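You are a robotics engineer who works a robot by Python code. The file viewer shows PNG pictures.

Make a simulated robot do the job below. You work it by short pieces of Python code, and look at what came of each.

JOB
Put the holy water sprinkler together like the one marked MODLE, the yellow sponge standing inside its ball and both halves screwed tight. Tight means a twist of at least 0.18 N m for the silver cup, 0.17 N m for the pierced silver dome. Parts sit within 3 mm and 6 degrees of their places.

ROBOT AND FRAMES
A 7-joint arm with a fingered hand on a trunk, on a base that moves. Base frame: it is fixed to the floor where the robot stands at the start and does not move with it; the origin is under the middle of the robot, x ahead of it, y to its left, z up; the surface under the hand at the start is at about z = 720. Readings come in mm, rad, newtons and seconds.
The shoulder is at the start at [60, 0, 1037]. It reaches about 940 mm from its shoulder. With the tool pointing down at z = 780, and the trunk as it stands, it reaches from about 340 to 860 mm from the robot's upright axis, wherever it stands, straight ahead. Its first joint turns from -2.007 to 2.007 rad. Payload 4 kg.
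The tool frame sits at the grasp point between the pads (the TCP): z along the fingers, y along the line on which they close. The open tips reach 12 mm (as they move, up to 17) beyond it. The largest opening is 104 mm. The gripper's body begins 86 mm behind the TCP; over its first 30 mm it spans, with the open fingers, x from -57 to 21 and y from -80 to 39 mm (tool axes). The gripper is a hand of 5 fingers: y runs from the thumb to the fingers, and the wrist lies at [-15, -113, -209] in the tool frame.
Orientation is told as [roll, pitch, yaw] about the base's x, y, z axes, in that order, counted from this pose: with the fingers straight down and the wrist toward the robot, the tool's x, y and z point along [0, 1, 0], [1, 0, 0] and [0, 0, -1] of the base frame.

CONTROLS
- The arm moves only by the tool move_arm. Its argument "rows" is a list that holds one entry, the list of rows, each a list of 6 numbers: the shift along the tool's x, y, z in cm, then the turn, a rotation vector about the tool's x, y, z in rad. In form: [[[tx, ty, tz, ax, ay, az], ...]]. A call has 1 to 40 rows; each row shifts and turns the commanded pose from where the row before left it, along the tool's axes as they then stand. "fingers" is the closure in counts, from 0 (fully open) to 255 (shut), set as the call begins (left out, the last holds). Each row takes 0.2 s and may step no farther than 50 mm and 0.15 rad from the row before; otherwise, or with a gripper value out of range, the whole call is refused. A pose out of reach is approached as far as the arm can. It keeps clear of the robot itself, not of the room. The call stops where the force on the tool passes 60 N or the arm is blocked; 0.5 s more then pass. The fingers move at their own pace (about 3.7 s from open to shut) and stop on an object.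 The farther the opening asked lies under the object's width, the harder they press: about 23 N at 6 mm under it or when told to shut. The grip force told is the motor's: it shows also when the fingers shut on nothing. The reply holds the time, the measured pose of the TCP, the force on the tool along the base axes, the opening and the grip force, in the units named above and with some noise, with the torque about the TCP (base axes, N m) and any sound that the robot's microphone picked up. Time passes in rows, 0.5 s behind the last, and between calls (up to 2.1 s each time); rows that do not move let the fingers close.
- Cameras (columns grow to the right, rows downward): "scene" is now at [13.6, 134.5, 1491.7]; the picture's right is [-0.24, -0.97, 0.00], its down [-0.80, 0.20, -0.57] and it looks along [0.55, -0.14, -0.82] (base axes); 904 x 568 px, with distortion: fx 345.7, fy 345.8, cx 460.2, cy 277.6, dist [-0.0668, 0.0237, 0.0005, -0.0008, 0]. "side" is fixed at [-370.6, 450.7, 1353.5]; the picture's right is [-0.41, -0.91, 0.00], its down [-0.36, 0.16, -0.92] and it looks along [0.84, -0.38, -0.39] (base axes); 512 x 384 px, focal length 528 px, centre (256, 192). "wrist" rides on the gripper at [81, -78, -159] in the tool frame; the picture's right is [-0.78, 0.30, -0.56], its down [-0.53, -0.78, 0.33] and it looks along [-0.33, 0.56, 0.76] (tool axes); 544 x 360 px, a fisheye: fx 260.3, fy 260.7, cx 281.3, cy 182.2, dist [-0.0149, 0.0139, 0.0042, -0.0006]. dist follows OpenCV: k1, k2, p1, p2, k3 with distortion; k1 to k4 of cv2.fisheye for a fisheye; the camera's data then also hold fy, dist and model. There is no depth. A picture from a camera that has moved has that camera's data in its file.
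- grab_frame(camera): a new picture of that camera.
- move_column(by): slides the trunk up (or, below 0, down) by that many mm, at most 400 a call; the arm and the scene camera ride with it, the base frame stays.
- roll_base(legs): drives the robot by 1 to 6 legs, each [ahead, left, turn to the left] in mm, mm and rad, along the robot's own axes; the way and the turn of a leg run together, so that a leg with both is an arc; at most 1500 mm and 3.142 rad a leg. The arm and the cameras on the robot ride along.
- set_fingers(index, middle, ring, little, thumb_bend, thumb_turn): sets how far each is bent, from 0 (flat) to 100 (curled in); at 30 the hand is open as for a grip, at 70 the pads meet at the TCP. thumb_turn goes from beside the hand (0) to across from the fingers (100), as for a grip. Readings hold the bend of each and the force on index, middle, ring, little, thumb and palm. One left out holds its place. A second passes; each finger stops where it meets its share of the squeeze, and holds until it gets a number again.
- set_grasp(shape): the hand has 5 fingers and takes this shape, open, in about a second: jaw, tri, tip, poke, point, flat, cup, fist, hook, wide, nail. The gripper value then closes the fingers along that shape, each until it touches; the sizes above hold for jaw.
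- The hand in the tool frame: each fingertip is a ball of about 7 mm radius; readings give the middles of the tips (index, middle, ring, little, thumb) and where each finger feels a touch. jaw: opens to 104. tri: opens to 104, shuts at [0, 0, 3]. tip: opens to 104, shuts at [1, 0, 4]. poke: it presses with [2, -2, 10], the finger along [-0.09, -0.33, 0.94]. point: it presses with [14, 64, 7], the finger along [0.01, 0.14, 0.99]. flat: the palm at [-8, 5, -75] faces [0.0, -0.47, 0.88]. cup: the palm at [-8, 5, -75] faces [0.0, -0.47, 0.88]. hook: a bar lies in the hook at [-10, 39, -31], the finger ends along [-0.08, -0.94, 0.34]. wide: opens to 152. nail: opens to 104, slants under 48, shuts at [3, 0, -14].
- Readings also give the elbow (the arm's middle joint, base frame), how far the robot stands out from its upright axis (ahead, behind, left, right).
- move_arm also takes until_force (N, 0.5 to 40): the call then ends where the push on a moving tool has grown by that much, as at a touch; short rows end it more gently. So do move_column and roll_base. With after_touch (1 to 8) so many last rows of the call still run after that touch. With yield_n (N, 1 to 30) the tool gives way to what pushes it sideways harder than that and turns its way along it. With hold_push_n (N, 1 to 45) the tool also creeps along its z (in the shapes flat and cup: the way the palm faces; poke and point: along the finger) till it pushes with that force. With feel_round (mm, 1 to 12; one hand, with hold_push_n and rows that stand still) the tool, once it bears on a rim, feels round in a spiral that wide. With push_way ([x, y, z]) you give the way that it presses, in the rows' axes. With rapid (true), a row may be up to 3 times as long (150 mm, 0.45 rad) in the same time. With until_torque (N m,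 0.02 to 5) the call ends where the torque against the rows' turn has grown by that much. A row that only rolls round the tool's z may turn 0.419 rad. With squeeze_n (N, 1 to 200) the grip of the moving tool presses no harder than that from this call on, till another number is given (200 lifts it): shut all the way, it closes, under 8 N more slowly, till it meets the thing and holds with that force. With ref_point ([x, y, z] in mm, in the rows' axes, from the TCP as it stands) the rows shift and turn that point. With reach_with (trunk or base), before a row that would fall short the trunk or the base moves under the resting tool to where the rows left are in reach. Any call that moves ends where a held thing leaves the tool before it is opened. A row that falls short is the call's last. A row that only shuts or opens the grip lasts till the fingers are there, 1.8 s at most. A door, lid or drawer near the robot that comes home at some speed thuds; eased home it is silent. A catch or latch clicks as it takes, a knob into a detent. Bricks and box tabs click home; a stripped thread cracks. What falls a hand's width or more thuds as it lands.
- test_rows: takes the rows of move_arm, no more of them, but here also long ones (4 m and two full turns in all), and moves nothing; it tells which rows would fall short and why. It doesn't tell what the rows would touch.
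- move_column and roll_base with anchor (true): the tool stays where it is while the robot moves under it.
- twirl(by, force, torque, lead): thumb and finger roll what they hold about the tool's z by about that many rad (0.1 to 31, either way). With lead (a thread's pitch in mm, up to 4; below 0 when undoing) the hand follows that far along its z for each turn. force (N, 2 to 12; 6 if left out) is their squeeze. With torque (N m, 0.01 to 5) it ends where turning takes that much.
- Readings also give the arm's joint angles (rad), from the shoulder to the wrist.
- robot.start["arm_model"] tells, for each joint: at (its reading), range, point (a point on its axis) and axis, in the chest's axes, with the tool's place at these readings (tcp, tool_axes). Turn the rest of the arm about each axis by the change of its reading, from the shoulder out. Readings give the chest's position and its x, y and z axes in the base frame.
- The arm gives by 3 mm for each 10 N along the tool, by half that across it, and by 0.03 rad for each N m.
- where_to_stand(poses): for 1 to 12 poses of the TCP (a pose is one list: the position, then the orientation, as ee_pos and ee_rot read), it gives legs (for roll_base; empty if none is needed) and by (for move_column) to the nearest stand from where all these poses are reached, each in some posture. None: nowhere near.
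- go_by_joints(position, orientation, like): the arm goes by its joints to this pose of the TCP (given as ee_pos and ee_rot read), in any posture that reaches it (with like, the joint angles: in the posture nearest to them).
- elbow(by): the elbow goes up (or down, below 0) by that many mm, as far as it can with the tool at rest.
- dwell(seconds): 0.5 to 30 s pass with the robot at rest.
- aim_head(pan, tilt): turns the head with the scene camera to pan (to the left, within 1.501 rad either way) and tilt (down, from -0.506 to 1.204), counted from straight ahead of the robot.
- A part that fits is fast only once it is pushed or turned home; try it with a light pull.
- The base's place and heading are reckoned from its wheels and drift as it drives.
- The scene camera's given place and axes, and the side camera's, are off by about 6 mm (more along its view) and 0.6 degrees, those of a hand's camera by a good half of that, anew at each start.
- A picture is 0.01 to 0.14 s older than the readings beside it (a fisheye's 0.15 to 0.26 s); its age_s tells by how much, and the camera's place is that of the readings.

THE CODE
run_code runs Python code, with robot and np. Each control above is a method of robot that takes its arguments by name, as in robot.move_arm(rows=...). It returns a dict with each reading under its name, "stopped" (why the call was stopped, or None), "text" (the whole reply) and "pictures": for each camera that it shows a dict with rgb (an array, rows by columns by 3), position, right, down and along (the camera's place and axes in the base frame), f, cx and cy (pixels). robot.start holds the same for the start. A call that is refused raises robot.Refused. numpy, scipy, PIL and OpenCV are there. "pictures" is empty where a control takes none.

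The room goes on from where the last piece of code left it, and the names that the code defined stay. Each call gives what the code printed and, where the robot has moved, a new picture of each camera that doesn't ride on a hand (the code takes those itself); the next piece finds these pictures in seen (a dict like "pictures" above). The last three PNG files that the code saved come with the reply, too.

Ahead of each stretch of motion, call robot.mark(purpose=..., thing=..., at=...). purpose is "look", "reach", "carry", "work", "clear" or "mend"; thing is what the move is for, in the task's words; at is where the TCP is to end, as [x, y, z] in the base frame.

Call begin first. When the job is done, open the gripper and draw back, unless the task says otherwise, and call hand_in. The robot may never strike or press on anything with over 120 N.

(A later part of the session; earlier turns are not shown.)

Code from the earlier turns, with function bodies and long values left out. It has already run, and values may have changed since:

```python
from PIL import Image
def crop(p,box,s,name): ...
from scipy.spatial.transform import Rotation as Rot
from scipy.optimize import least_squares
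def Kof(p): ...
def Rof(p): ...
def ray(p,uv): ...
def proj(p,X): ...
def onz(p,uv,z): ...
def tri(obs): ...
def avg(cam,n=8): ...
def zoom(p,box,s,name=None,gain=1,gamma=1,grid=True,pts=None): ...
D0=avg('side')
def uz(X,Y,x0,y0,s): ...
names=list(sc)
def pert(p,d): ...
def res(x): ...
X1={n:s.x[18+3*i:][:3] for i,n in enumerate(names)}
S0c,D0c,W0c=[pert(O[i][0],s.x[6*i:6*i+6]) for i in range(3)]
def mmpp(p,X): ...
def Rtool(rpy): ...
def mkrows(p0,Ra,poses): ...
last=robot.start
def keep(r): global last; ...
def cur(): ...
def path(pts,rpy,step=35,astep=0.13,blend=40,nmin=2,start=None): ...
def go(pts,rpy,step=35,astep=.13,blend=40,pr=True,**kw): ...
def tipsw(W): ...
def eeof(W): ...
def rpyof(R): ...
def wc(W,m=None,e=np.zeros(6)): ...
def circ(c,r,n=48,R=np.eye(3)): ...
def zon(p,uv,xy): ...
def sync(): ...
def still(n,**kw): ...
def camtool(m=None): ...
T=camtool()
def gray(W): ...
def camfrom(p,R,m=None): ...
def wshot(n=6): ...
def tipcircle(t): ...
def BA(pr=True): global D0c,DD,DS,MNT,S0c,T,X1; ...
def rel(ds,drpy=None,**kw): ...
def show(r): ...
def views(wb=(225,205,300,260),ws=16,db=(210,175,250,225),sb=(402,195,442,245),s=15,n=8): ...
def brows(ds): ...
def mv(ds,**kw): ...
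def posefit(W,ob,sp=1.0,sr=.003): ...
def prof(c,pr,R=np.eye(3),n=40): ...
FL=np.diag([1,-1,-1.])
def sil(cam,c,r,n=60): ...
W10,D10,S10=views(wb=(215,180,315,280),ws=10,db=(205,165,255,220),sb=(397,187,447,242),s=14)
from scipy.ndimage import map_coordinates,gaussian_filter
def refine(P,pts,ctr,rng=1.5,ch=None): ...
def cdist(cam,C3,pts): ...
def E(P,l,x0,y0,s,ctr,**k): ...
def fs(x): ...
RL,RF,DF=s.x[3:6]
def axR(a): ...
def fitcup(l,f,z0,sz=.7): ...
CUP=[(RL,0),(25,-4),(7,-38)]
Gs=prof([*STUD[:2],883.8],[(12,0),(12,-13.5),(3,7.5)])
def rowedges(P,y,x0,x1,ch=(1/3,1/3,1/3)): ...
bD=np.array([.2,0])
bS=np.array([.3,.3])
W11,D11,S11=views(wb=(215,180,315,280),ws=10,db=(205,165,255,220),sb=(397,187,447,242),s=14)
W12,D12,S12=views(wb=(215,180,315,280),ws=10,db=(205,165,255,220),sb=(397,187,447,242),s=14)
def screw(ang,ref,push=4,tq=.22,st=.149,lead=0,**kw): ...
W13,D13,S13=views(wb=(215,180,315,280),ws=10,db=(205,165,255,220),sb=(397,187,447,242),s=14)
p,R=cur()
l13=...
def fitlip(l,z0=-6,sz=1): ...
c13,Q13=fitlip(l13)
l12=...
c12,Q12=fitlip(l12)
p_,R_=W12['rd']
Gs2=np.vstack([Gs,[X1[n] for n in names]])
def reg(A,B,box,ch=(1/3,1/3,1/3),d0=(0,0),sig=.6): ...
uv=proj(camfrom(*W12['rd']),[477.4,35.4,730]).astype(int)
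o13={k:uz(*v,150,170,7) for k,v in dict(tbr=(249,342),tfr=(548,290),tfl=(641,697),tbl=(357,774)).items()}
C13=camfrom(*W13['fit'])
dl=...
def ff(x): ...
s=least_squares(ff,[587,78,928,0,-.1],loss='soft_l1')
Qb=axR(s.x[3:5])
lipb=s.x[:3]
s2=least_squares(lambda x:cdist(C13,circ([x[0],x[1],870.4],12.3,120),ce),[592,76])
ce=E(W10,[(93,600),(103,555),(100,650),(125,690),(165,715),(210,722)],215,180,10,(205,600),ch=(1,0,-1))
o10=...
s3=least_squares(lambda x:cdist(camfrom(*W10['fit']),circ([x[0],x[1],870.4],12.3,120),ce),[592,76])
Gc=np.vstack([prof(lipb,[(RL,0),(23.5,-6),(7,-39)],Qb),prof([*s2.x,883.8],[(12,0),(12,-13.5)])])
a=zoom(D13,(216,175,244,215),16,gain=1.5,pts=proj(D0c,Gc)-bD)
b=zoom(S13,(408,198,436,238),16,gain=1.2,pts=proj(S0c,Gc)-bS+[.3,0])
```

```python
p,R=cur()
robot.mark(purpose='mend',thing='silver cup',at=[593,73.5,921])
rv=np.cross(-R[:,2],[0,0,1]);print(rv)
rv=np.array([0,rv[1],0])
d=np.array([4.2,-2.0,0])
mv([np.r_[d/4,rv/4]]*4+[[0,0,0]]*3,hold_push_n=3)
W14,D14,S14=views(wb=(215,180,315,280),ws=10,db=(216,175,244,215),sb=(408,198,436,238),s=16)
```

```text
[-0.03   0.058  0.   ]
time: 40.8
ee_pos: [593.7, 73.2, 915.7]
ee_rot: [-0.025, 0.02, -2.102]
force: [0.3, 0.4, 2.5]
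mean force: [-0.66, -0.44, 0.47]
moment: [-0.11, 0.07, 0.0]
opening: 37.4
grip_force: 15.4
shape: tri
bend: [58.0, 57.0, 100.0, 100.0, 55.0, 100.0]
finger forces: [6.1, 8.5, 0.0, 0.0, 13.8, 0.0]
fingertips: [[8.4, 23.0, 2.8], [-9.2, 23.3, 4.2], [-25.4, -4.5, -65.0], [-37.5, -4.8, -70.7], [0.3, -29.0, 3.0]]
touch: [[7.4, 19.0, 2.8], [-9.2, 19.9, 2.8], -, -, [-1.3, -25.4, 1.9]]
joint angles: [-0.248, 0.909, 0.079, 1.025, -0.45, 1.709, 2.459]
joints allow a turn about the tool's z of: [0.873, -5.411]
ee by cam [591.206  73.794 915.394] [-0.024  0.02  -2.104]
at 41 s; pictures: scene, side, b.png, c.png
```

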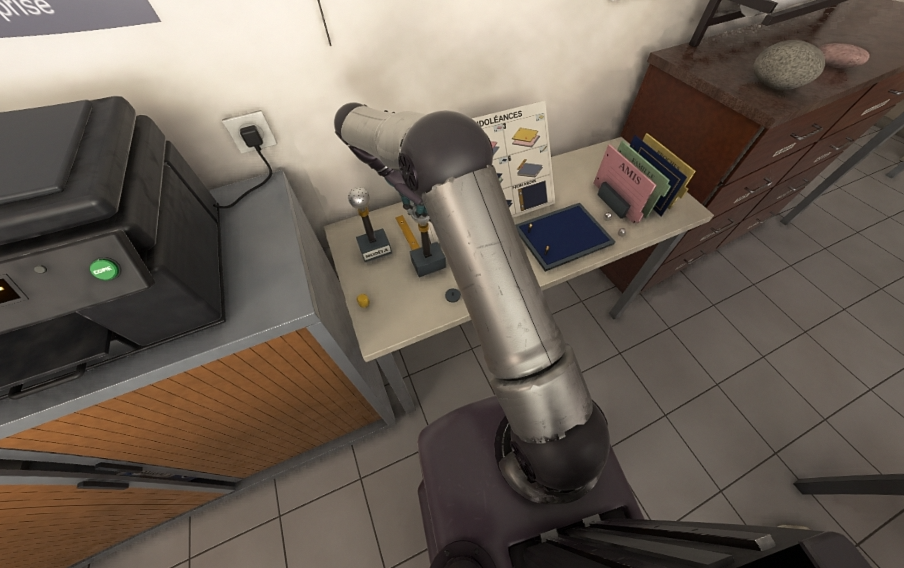

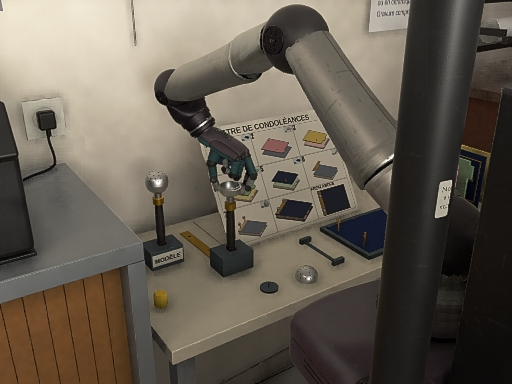

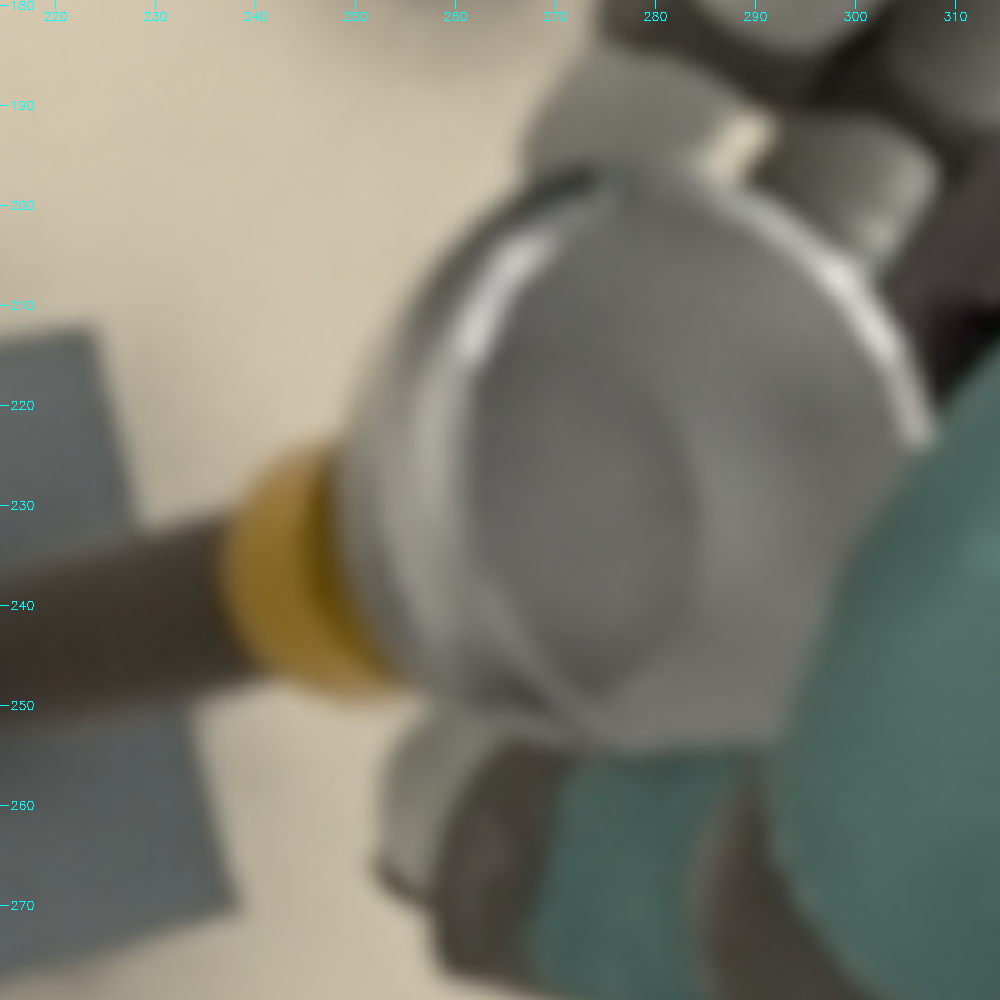

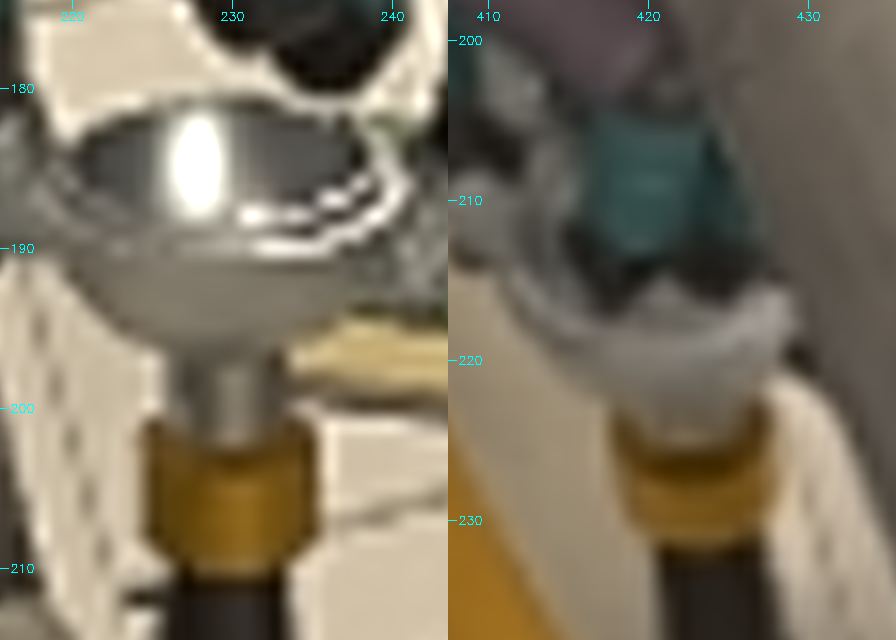

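```python
p,R=cur()
def track(A,B,oa,cb,w=7):
    ob={}
    for n,uv in oa.items():
        d0=proj(cb,X1[n])-uv;u=np.round(uv).astype(int)
        d,e=reg(A,B,(u[0]-w,u[1]-w,u[0]+w+1,u[1]+w+1),d0=d0);ob[n]=uv+d
    return ob
o13['rh']=uz(213,703,0,0,2.5)
o14=track(W13,W14,o13,camfrom(p,R));posefit(W14,o14,sp=1.5,sr=.002);C14=camfrom(*W14['fit'])
l14=E(W14,[(740,220),(800,265),(855,340),(890,425),(472,480),(488,370),(530,285),(570,240),(485,560),(550,670),(595,715)],215,180,10,(690,470))
dl=E(D14,[(76,165),(100,130),(150,106),(250,100),(320,113),(366,150),(345,190),(290,208),(160,215),(105,198)],216,175,16,(220,158),rng=.8)
def ff(x):
    Q=axR(x[3:5]);C=circ(x[:3],RL,120,Q)
    return np.r_[cdist(C14,C,l14)/.4,cdist(D0c,C,dl+bD)/.4,(proj(D0c,x[:3]-35*Q[:,2])[0]-bD[0]-229.7)/.2]
s=least_squares(ff,[591,76,925,0,0],loss='soft_l1');print(s.x,s.fun.round(1))
Qb=axR(s.x[3:5]);lipb=s.x[:3];print('axis',Qb[:,2],'neck',lipb-39*Qb[:,2])
ce=E(W14,[(221,560),(230,505),(255,468),(228,620),(255,665),(300,695),(350,707)],215,180,10,(340,575),ch=(1,0,-1))
s2=least_squares(lambda x:cdist(C14,circ([x[0],x[1],870.4],12.3,120),ce),[592,76]);print('collar',s2.x,s2.fun)
print(reg(D12,D14,(222,205,238,213)),reg(D12,D14,(229,211,237,218)))
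Gc=np.vstack([prof(lipb,[(RL,0),(23.5,-6),(7,-39)],Qb),prof([*s2.x,883.8],[(12,0),(12,-13.5)])])
a=zoom(D14,(216,175,244,215),16,gain=1.5,pts=proj(D0c,Gc)-bD);b=zoom(D14,(143,170,171,210),16,gain=1.5,pts=proj(D0c,prof([680.3,212.2,883.8],[(12,0),(12,-13.5)])))
Image.fromarray(np.hstack([a,b])).save('b.png')
```

```text
pose err [-2.662 -0.311  0.497  0.     0.    -0.   ] [ 2.4 -0.6 -0.8  1.3  0.7 -0.9 -1.2 -0.5 -0.5  0.7 -1.8 -0.2  0.3  0.   0.2 -0.1]
[590.503  76.263 925.155  -0.016  -0.018] [ 1.4  0.3  0.1  0.3 -0.5  0.5  0.4 -0.4  0.3 -0.1  0.8 -0.8 -1.   0.6  0.3 -0.2 -1.2  0.4  0.1  0.7  0.5  1.1]
axis [-0.018  0.016  1.   ] neck [591.216  75.658 886.166]
collar [590.298  75.612] [ 0.279 -0.334 -0.695  0.56   0.462 -0.469 -0.667]
(array([-0.01,  0.1 ]), np.float64(7.1)) (array([-0.3,  0.2]), np.float64(4.4))
at 41 s; pictures: b.png
```

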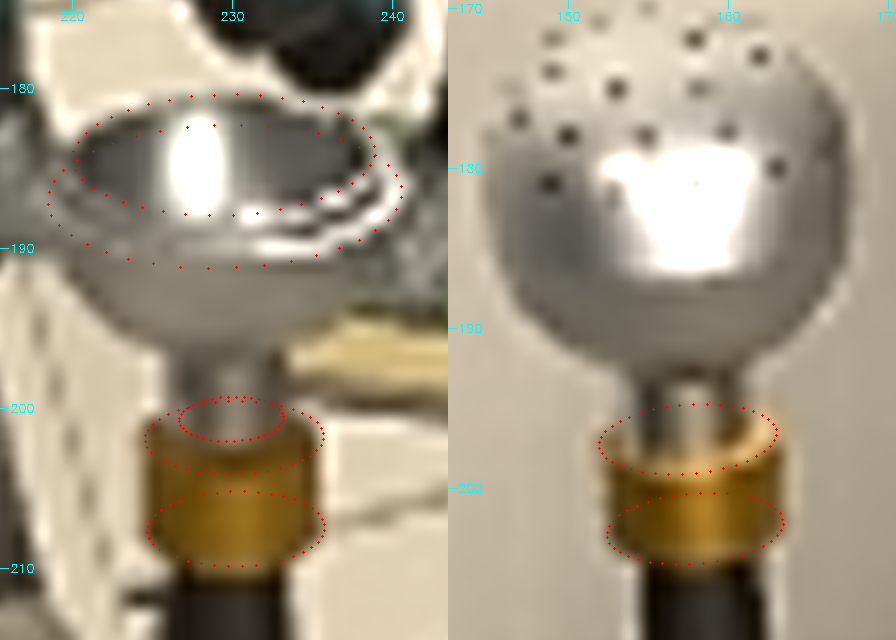

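```python
pf,Rf=W14['fit'];ref=Rf.T@(np.array([590.7,76.0,905])-pf);print(ref)
robot.mark(purpose='work',thing='silver cup',at=[593,74,915])
screw(.596,ref,push=3,tq=.15)
W15,D15,S15=views(wb=(215,180,315,280),ws=10,db=(216,175,244,215),sb=(408,198,436,238),s=16)
```

```text
[-1.582 -2.288 11.289]
time: 42.1
ee_pos: [593.6, 73.6, 914.8]
ee_rot: [-0.024, 0.02, -2.694]
force: [-0.1, -0.6, 2.4]
moment: [-0.01, 0.09, 0.02]
opening: 37.4
grip_force: 16.1
shape: tri
bend: [58.0, 57.0, 100.0, 100.0, 55.0, 100.0]
finger forces: [6.0, 8.8, 0.0, 0.0, 14.0, 0.0]
fingertips: [[8.4, 22.3, 2.9], [-9.1, 25.1, 3.2], [-25.4, -4.5, -65.0], [-37.5, -4.8, -70.7], [-1.1, -29.4, 3.2]]
touch: [[6.4, 18.2, 3.0], [-9.0, 20.2, 3.0], -, -, [-2.1, -24.4, 2.4]]
joint angles: [-0.19, 1.026, 0.031, 0.805, -0.152, 1.923, 2.892]
joints allow a turn about the tool's z of: [0.175, -6.109]
ref at [595.063  76.358 903.601]
ee by cam [589.376  74.652 913.543] [-0.024  0.018 -2.693]
at 42 s; pictures: scene, side, b.png, c.png
```

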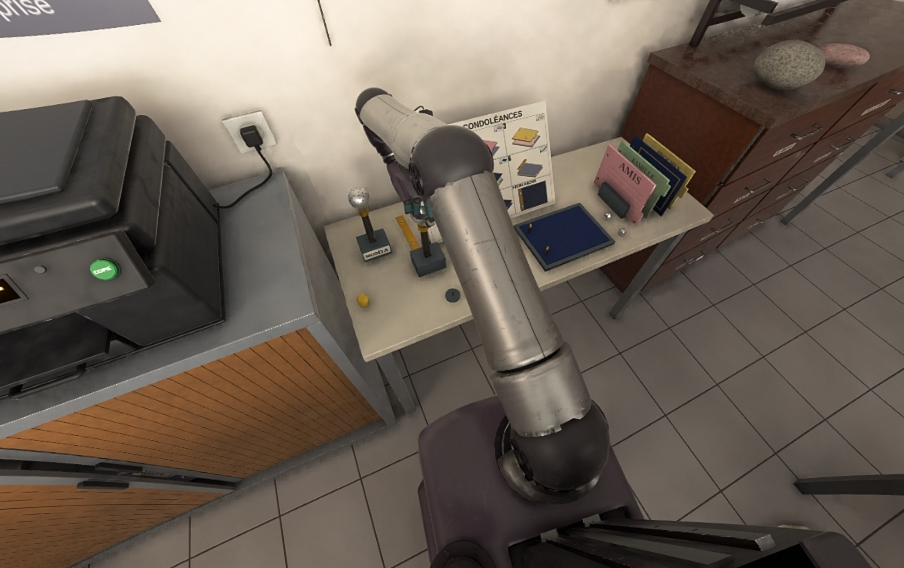

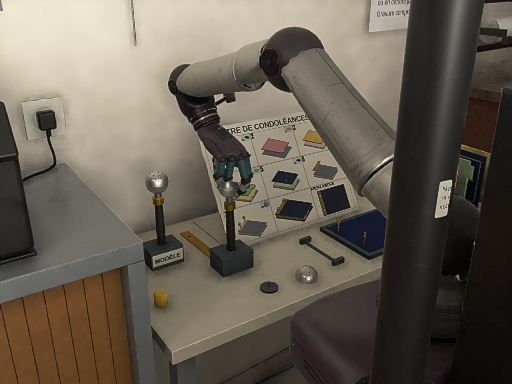

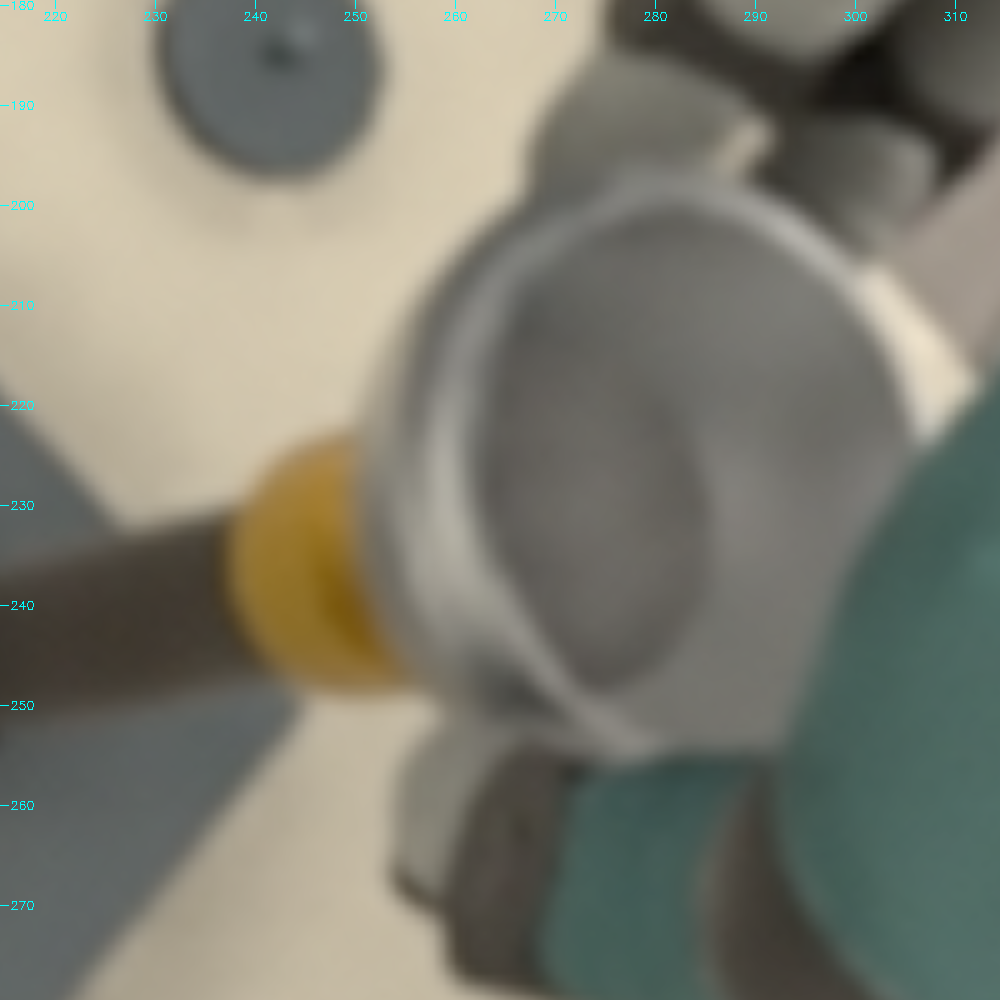

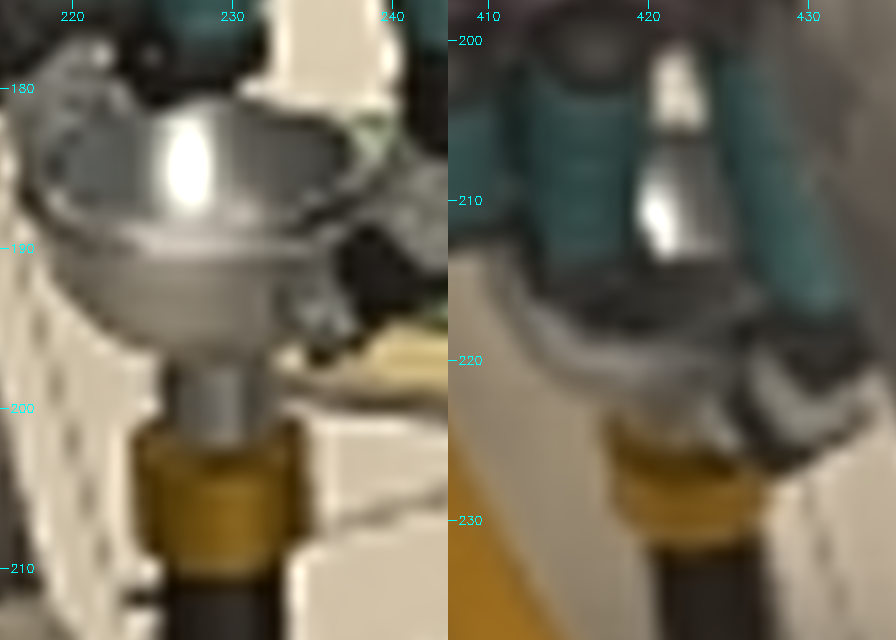

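```python
def Rz(a): return Rot.from_rotvec([0,0,a]).as_matrix()
def rollrows(R,ang,shift,st=.41):
    # ang: turn about tool z; shift: total base shift
    n=int(np.ceil(abs(ang)/st))+1;v=np.ones(n);v[[0,-1]]=.5;v/=v.sum();rows=[]
    for k in v:
        rows.append([float(u) for u in np.r_[R.T@np.array(shift)*k/10,0,0,ang*k]]);R=R@Rz(ang*k)
    return rows
r=keep(robot.move_arm(rows=[[[0.]*6]],fingers=95));print(r['opening'],r['finger forces'])
p,R=cur();y=last['ee_rot'][2];Rv=Rtool([0,0,y])
rows=mkrows(p,R,[(p+[1.5,0,2],Rv)])+rollrows(Rv,-(1.9-y),[-3.8,3.1,3.2])
r=keep(robot.move_arm(rows=[rows]));show(r)
W16,D16,S16=views(wb=(215,180,315,280),ws=10,db=(216,175,244,215),sb=(408,198,436,238),s=16)
```

```text
63.8 [0.0, 0.1, 0.0, 0.1, 0.0, 0.0]
time: 48.5
ee_pos: [589.1, 76.0, 920.7]
ee_rot: [-0.001, 0.001, 1.898]
force: [-1.0, 0.7, 0.3]
moment: [-0.02, 0.0, 0.0]
opening: 63.8
grip_force: 0.0
shape: tri
bend: [45.0, 45.0, 95.0, 96.0, 46.0, 100.0]
finger forces: [0.0, 0.0, 0.0, 0.0, 0.1, 0.1]
fingertips: [[7.7, 40.3, 3.9], [-8.0, 39.3, 3.8], [-25.5, -7.3, -55.0], [-37.6, -8.4, -62.0], [0.1, -40.3, 2.9]]
joint angles: [0.63, 1.307, 1.461, 1.159, -0.651, 1.461, -1.417]
joints allow a turn about the tool's z of: [4.712, -1.396]
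ee by cam [588.25   77.753 918.694] [-0.     0.     1.897]
at 48 s; pictures: scene, side, b.png, c.png
```

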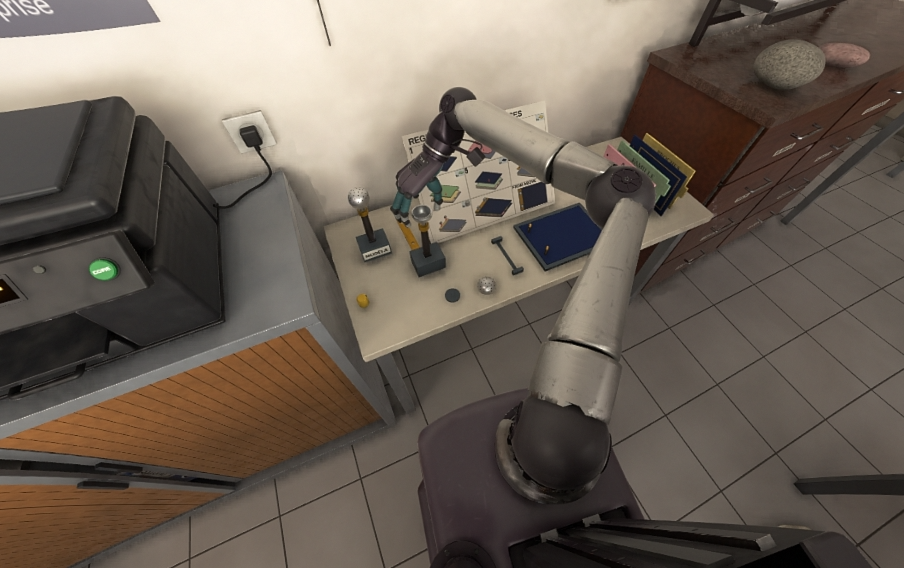

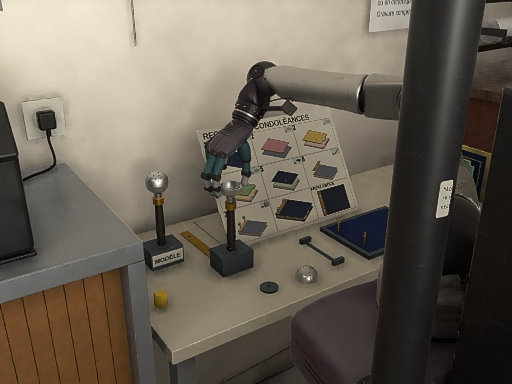

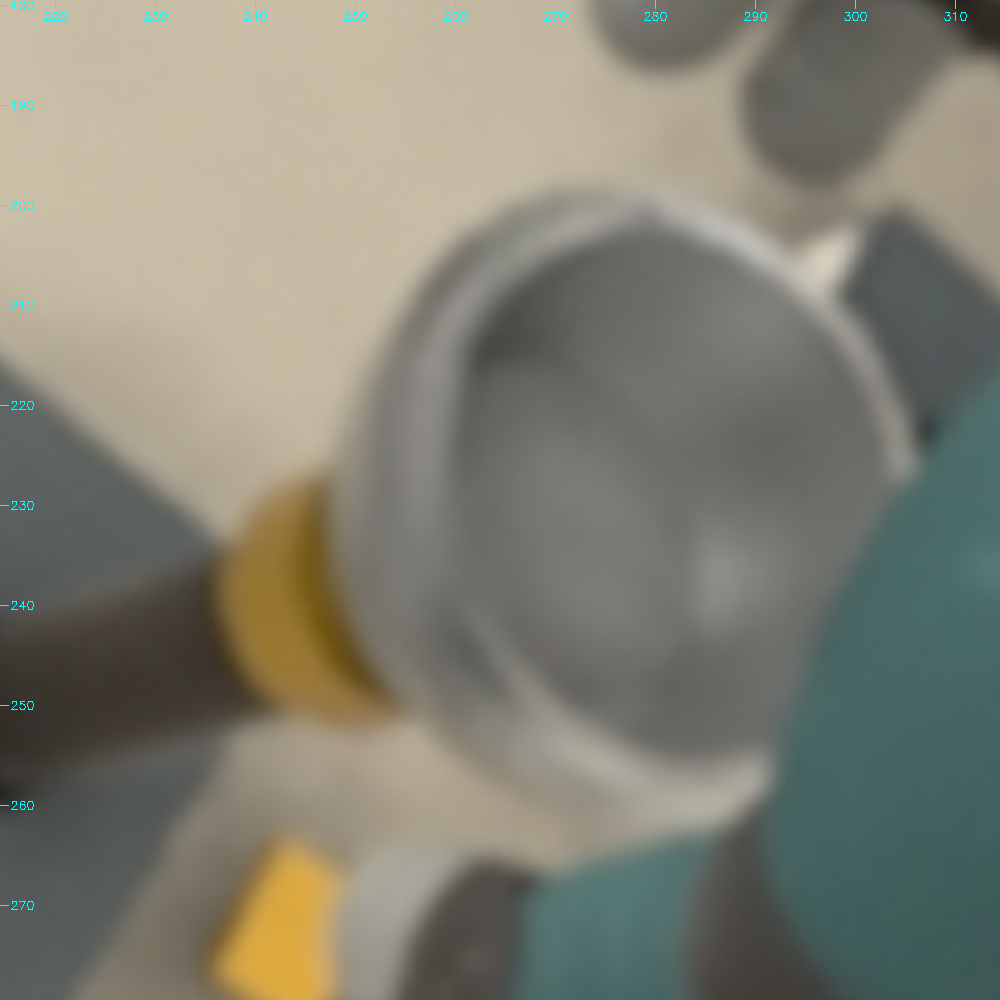

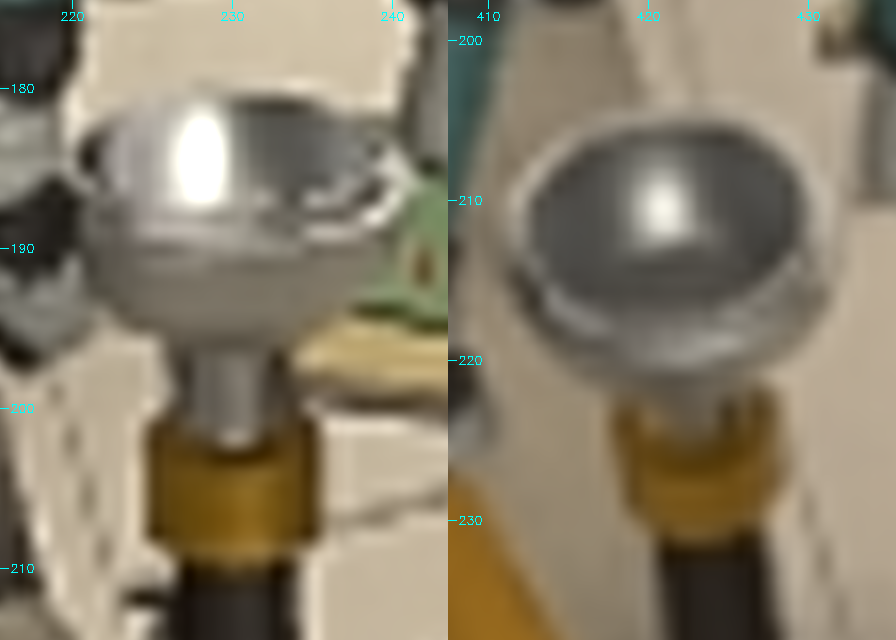

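```python
print(onz(T,(281.8,229),-5))
mv([[1.8,-.1,-.5]]+[[0,0,0]]*6,fingers=255,squeeze_n=12);print(tipcircle(last['fingertips']))
Wa=wshot(3)
def stroke(ang,ref,st=.25,tq=.1,push=3,**kw):
    n=int(np.ceil(abs(ang)/st));a=dict(rows=[[[0,0,0,0,0,ang/n]]*n],ref_point=[float(v) for v in ref],until_torque=tq)
    if push: a['hold_push_n']=push
    r=keep(robot.move_arm(**a,**kw));show(r);return r
REF=[-1.7,-1.6,0]
assert min(np.array(last['finger forces'])[[0,1,4]])>2
stroke(4.2,REF)
W17,D17,S17=views(wb=(215,180,315,280),ws=10,db=(216,175,244,215),sb=(408,198,436,238),s=16)
```

```text
[-2.505 -3.279 -5.   ]
time: 50.4
ee_pos: [591.5, 75.4, 919.9]
ee_rot: [-0.002, -0.001, 1.898]
force: [0.2, 0.1, 0.0]
mean force: [0.14, 0.12, -0.06]
moment: [-0.03, 0.0, -0.01]
opening: 39.0
grip_force: 8.4
shape: tri
bend: [56.0, 55.0, 99.0, 100.0, 54.0, 100.0]
finger forces: [4.0, 5.1, 0.1, 0.1, 9.0, 0.0]
fingertips: [[8.0, 25.1, 4.2], [-9.5, 26.6, 3.7], [-25.3, -8.1, -61.8], [-36.4, -7.9, -67.2], [-0.3, -30.3, 3.0]]
touch: [[7.3, 20.5, 2.4], [-8.3, 22.0, 3.2], -, -, [-3.0, -25.4, 2.4]]
joint angles: [0.625, 1.309, 1.459, 1.15, -0.651, 1.463, -1.421]
joints allow a turn about the tool's z of: [4.712, -1.396]
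(array([-3.099, -1.559]), np.float64(28.87714799747802))
ee by cam [591.21   78.476 918.127] [-0.003 -0.     1.896]
time: 54.3
ee_pos: [593.8, 73.5, 913.9]
ee_rot: [0.004, -0.001, -2.307]
force: [1.2, -1.6, 4.3]
moment: [0.01, 0.03, 0.01]
opening: 38.3
grip_force: 11.6
shape: tri
bend: [57.0, 56.0, 100.0, 100.0, 55.0, 100.0]
finger forces: [4.7, 6.6, 0.1, 0.0, 10.0, 0.0]
fingertips: [[8.0, 24.3, 4.3], [-8.5, 25.8, 4.1], [-25.6, -3.8, -64.7], [-36.9, -6.2, -69.6], [0.6, -27.8, 2.5]]
touch: [[5.4, 18.8, 3.5], [-7.6, 20.9, 2.5], -, -, [-0.3, -23.3, 2.1]]
joint angles: [-0.382, 0.976, -0.239, 0.932, -0.18, 1.772, 2.512]
joints allow a turn about the tool's z of: [0.698, -5.585]
ee by cam [591.623  74.571 913.513] [ 0.006 -0.002 -2.305]
at 54 s; pictures: scene, side, b.png, c.png
```

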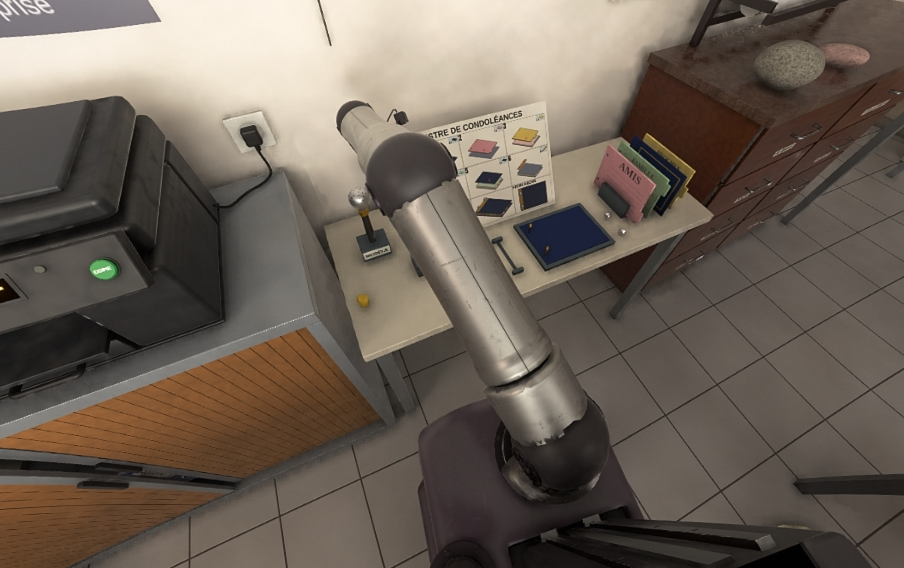

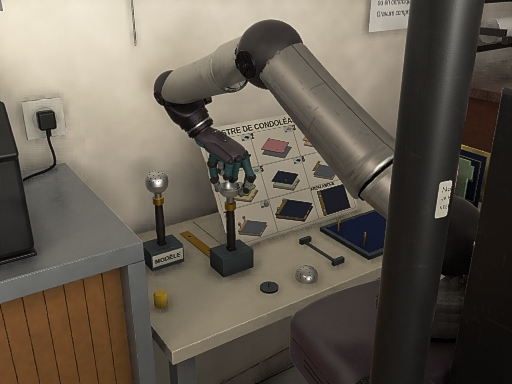

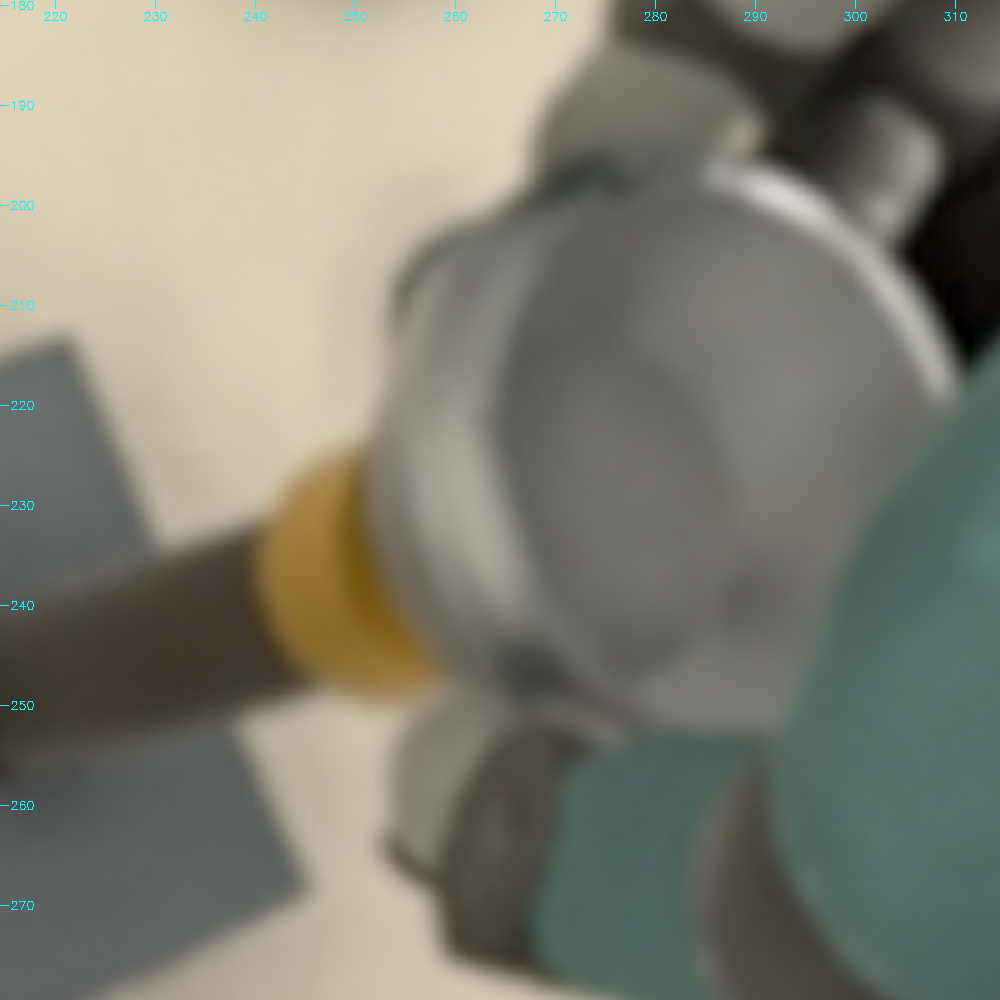

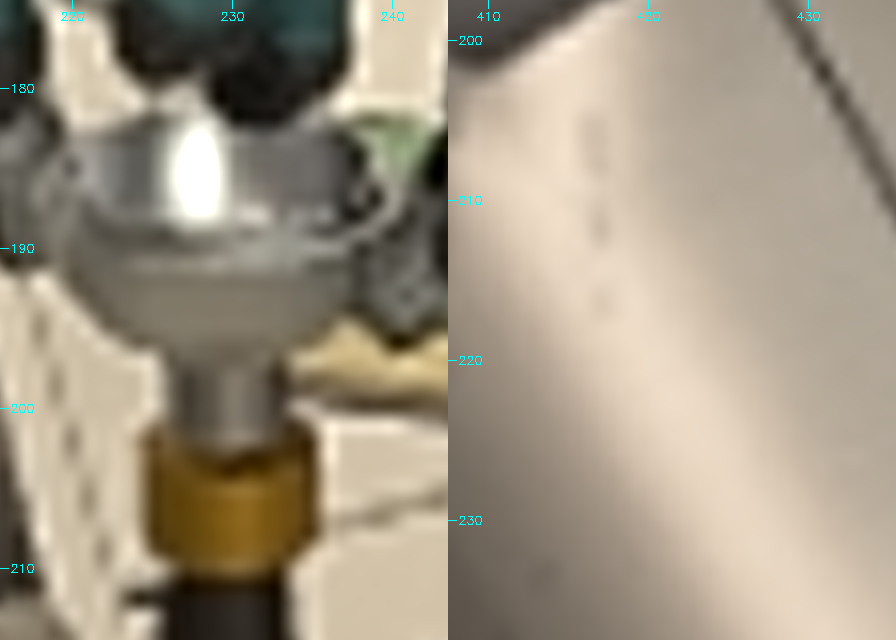

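```python
def rewind(to,dz,fingers=102,dxy=(0,0),ref=None):
    r=keep(robot.move_arm(rows=[[[0.]*6]],fingers=fingers));print(r['opening'],r['finger forces'])
    p,R=cur();y=last['ee_rot'][2]
    r=keep(robot.move_arm(rows=[rollrows(R,-(to-y),[*dxy,dz])],ref_point=[float(v) for v in (REF if ref is None else ref)]));show(r)
rewind(1.9,6.0)
W18,D18,S18=views(wb=(215,180,315,280),ws=10,db=(216,175,244,215),sb=(408,198,436,238),s=16)
print(reg(D16,D18,(220,189,240,198)),reg(D16,D18,(222,205,238,213)),reg(S16,S18,(410,203,432,222)),reg(S16,S18,(415,226,430,235)))
print(reg(W16,W18,(250,195,310,225)),reg(W16,W18,(230,226,250,256)))
```

```text
61.5 [0.0, 0.0, 0.1, 0.0, 0.0, 0.0]
time: 60.5
ee_pos: [591.0, 75.2, 915.7]
ee_rot: [-0.004, -0.002, 1.898]
force: [0.5, -0.4, -1.0]
moment: [0.05, 0.05, 0.01]
opening: 61.5
grip_force: 0.0
shape: tri
bend: [46.0, 46.0, 95.0, 96.0, 47.0, 100.0]
finger forces: [0.0, 0.1, 0.0, 0.1, 0.1, 0.1]
fingertips: [[9.0, 37.4, 3.8], [-9.1, 38.4, 3.3], [-24.9, -7.3, -56.3], [-37.1, -8.7, -61.0], [-0.1, -39.1, 2.4]]
joint angles: [0.609, 1.215, 1.295, 1.154, -0.485, 1.403, -1.513]
joints allow a turn about the tool's z of: [4.887, -1.396]
ee by cam [591.725  78.42  915.548] [-0.005 -0.002  1.899]
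(array([0.53, 0.46]), np.float64(11.3)) (array([-0.02,  0.02]), np.float64(2.2)) (array([0.11, 0.22]), np.float64(8.5)) (array([-0.05,  0.08]), np.float64(2.8))
(array([ 0.02, -3.06]), np.float64(7.8)) (array([-0.63, -1.82]), np.float64(1.7))
at 61 s; pictures: scene, side, b.png, c.png
```

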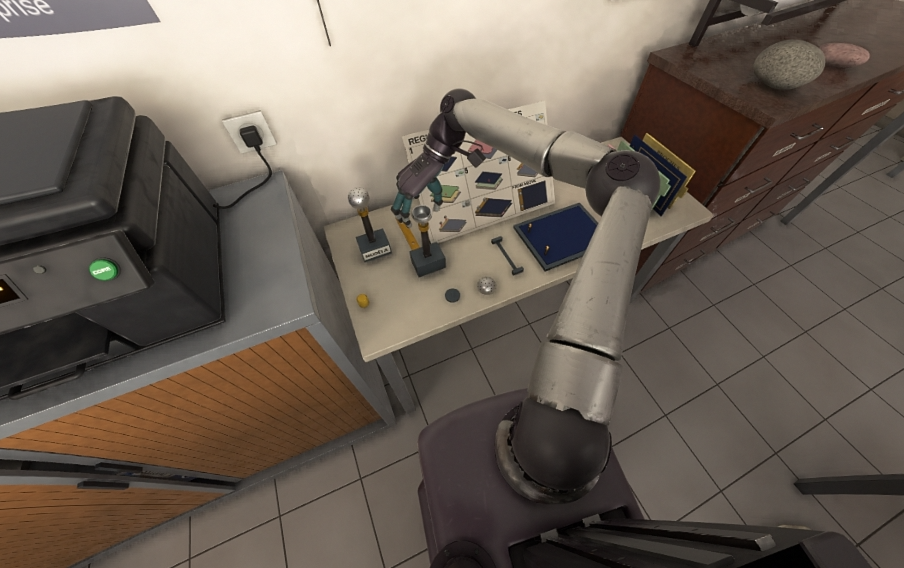

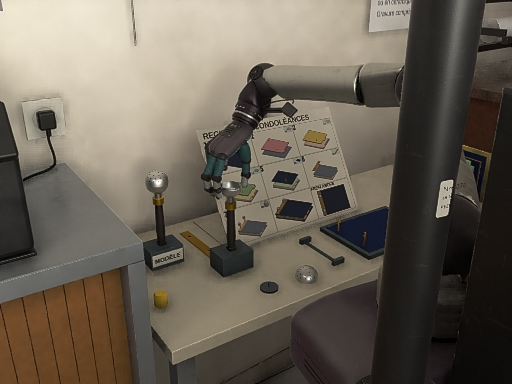

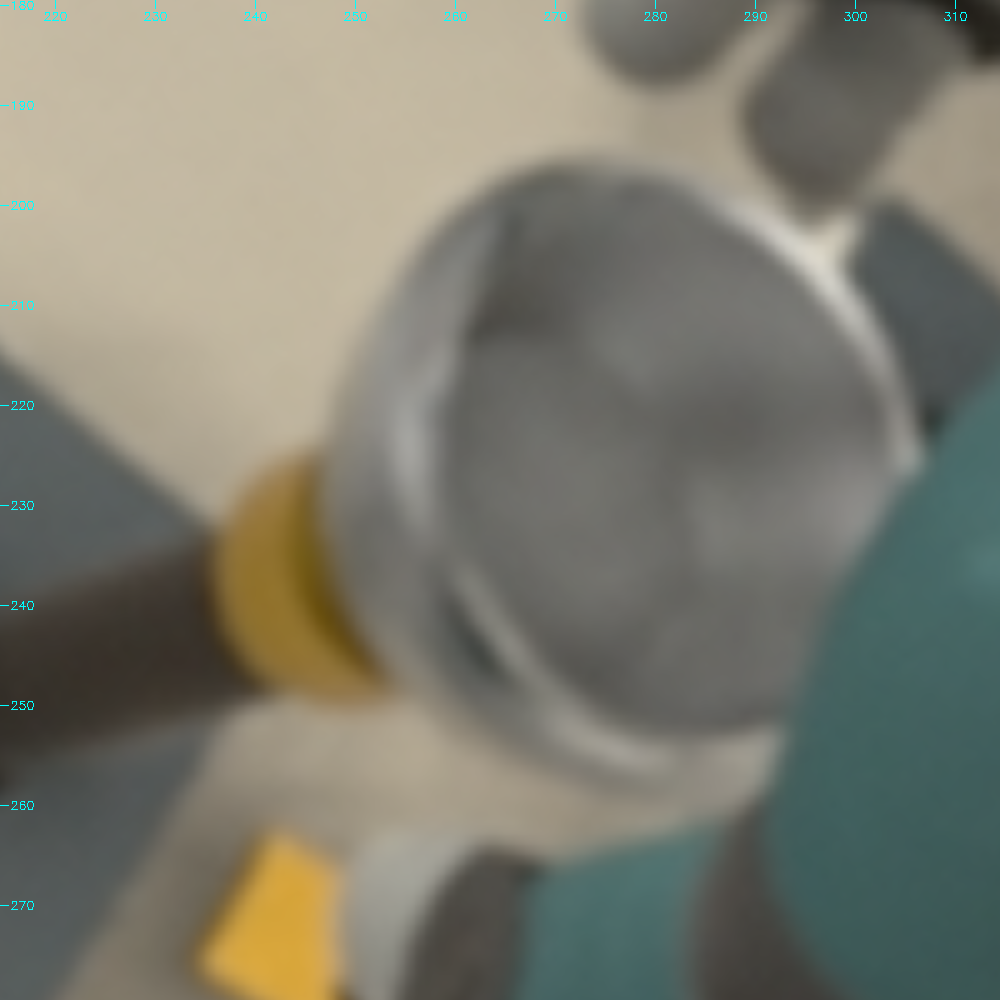

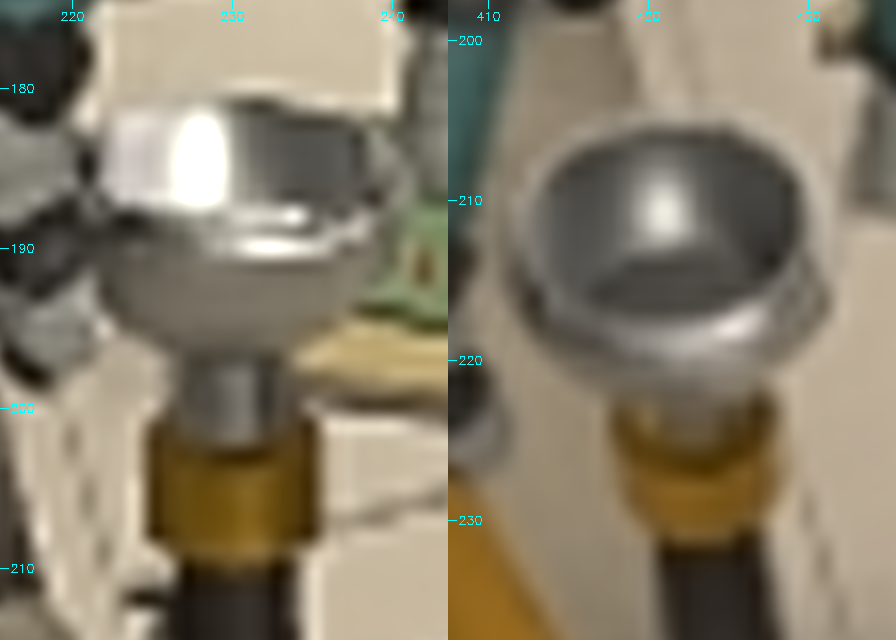

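```python
def stroke(ang,ref,st=.25,tq=.1,push=0,lead=1.0,**kw):
    n=int(np.ceil(abs(ang)/st));a=dict(rows=[[[0,0,lead*ang/n/2/np.pi/10,0,0,ang/n]]*n],ref_point=[float(v) for v in ref],until_torque=tq)
    if push: a['hold_push_n']=push
    r=keep(robot.move_arm(**a,**kw));show(r);return r
mv([[0,0,3]]+[[0,0,0]]*5,fingers=255,squeeze_n=12)
assert min(np.array(last['finger forces'])[[0,1,4]])>2
stroke(4.2,REF)
W19,D19,S19=views(wb=(215,180,315,280),ws=10,db=(216,175,244,215),sb=(408,198,436,238),s=16)
```

```text
time: 62.3
ee_pos: [592.9, 76.5, 918.9]
ee_rot: [-0.004, -0.002, 1.896]
force: [-0.5, -1.0, -0.2]
mean force: [0.1, -0.03, 0.07]
moment: [-0.05, -0.03, 0.01]
opening: 40.0
grip_force: 11.5
shape: tri
bend: [55.0, 55.0, 99.0, 99.0, 55.0, 100.0]
finger forces: [5.0, 5.9, 0.0, 0.1, 11.1, 0.1]
fingertips: [[9.0, 25.9, 4.2], [-9.3, 26.9, 3.8], [-25.1, -7.3, -61.4], [-36.6, -7.7, -66.2], [0.4, -29.8, 3.3]]
touch: [[6.1, 22.2, 3.0], [-9.6, 22.9, 3.6], -, -, [-0.1, -24.4, 1.3]]
joint angles: [0.606, 1.213, 1.295, 1.147, -0.483, 1.408, -1.511]
joints allow a turn about the tool's z of: [4.887, -1.396]
time: 66.3
ee_pos: [593.3, 74.3, 918.3]
ee_rot: [0.004, 0.0, -2.297]
force: [0.0, -0.8, 0.6]
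moment: [0.02, 0.0, 0.0]
opening: 39.6
grip_force: 12.2
shape: tri
bend: [55.0, 55.0, 100.0, 100.0, 55.0, 100.0]
finger forces: [6.0, 5.8, 0.1, 0.0, 11.8, 0.1]
fingertips: [[9.0, 25.9, 4.2], [-9.3, 26.9, 3.8], [-24.4, -4.1, -66.5], [-37.2, -6.2, -70.7], [0.8, -28.8, 2.9]]
touch: [[7.5, 22.1, 2.8], [-9.4, 21.8, 3.6], -, -, [0.9, -24.4, 1.9]]
joint angles: [-0.471, 0.99, -0.442, 0.937, -0.045, 1.766, 2.423]
joints allow a turn about the tool's z of: [0.524, -5.236]
ee by cam [589.759  74.35  917.968] [ 0.003  0.001 -2.297]
at 66 s; pictures: scene, side, b.png, c.png
```

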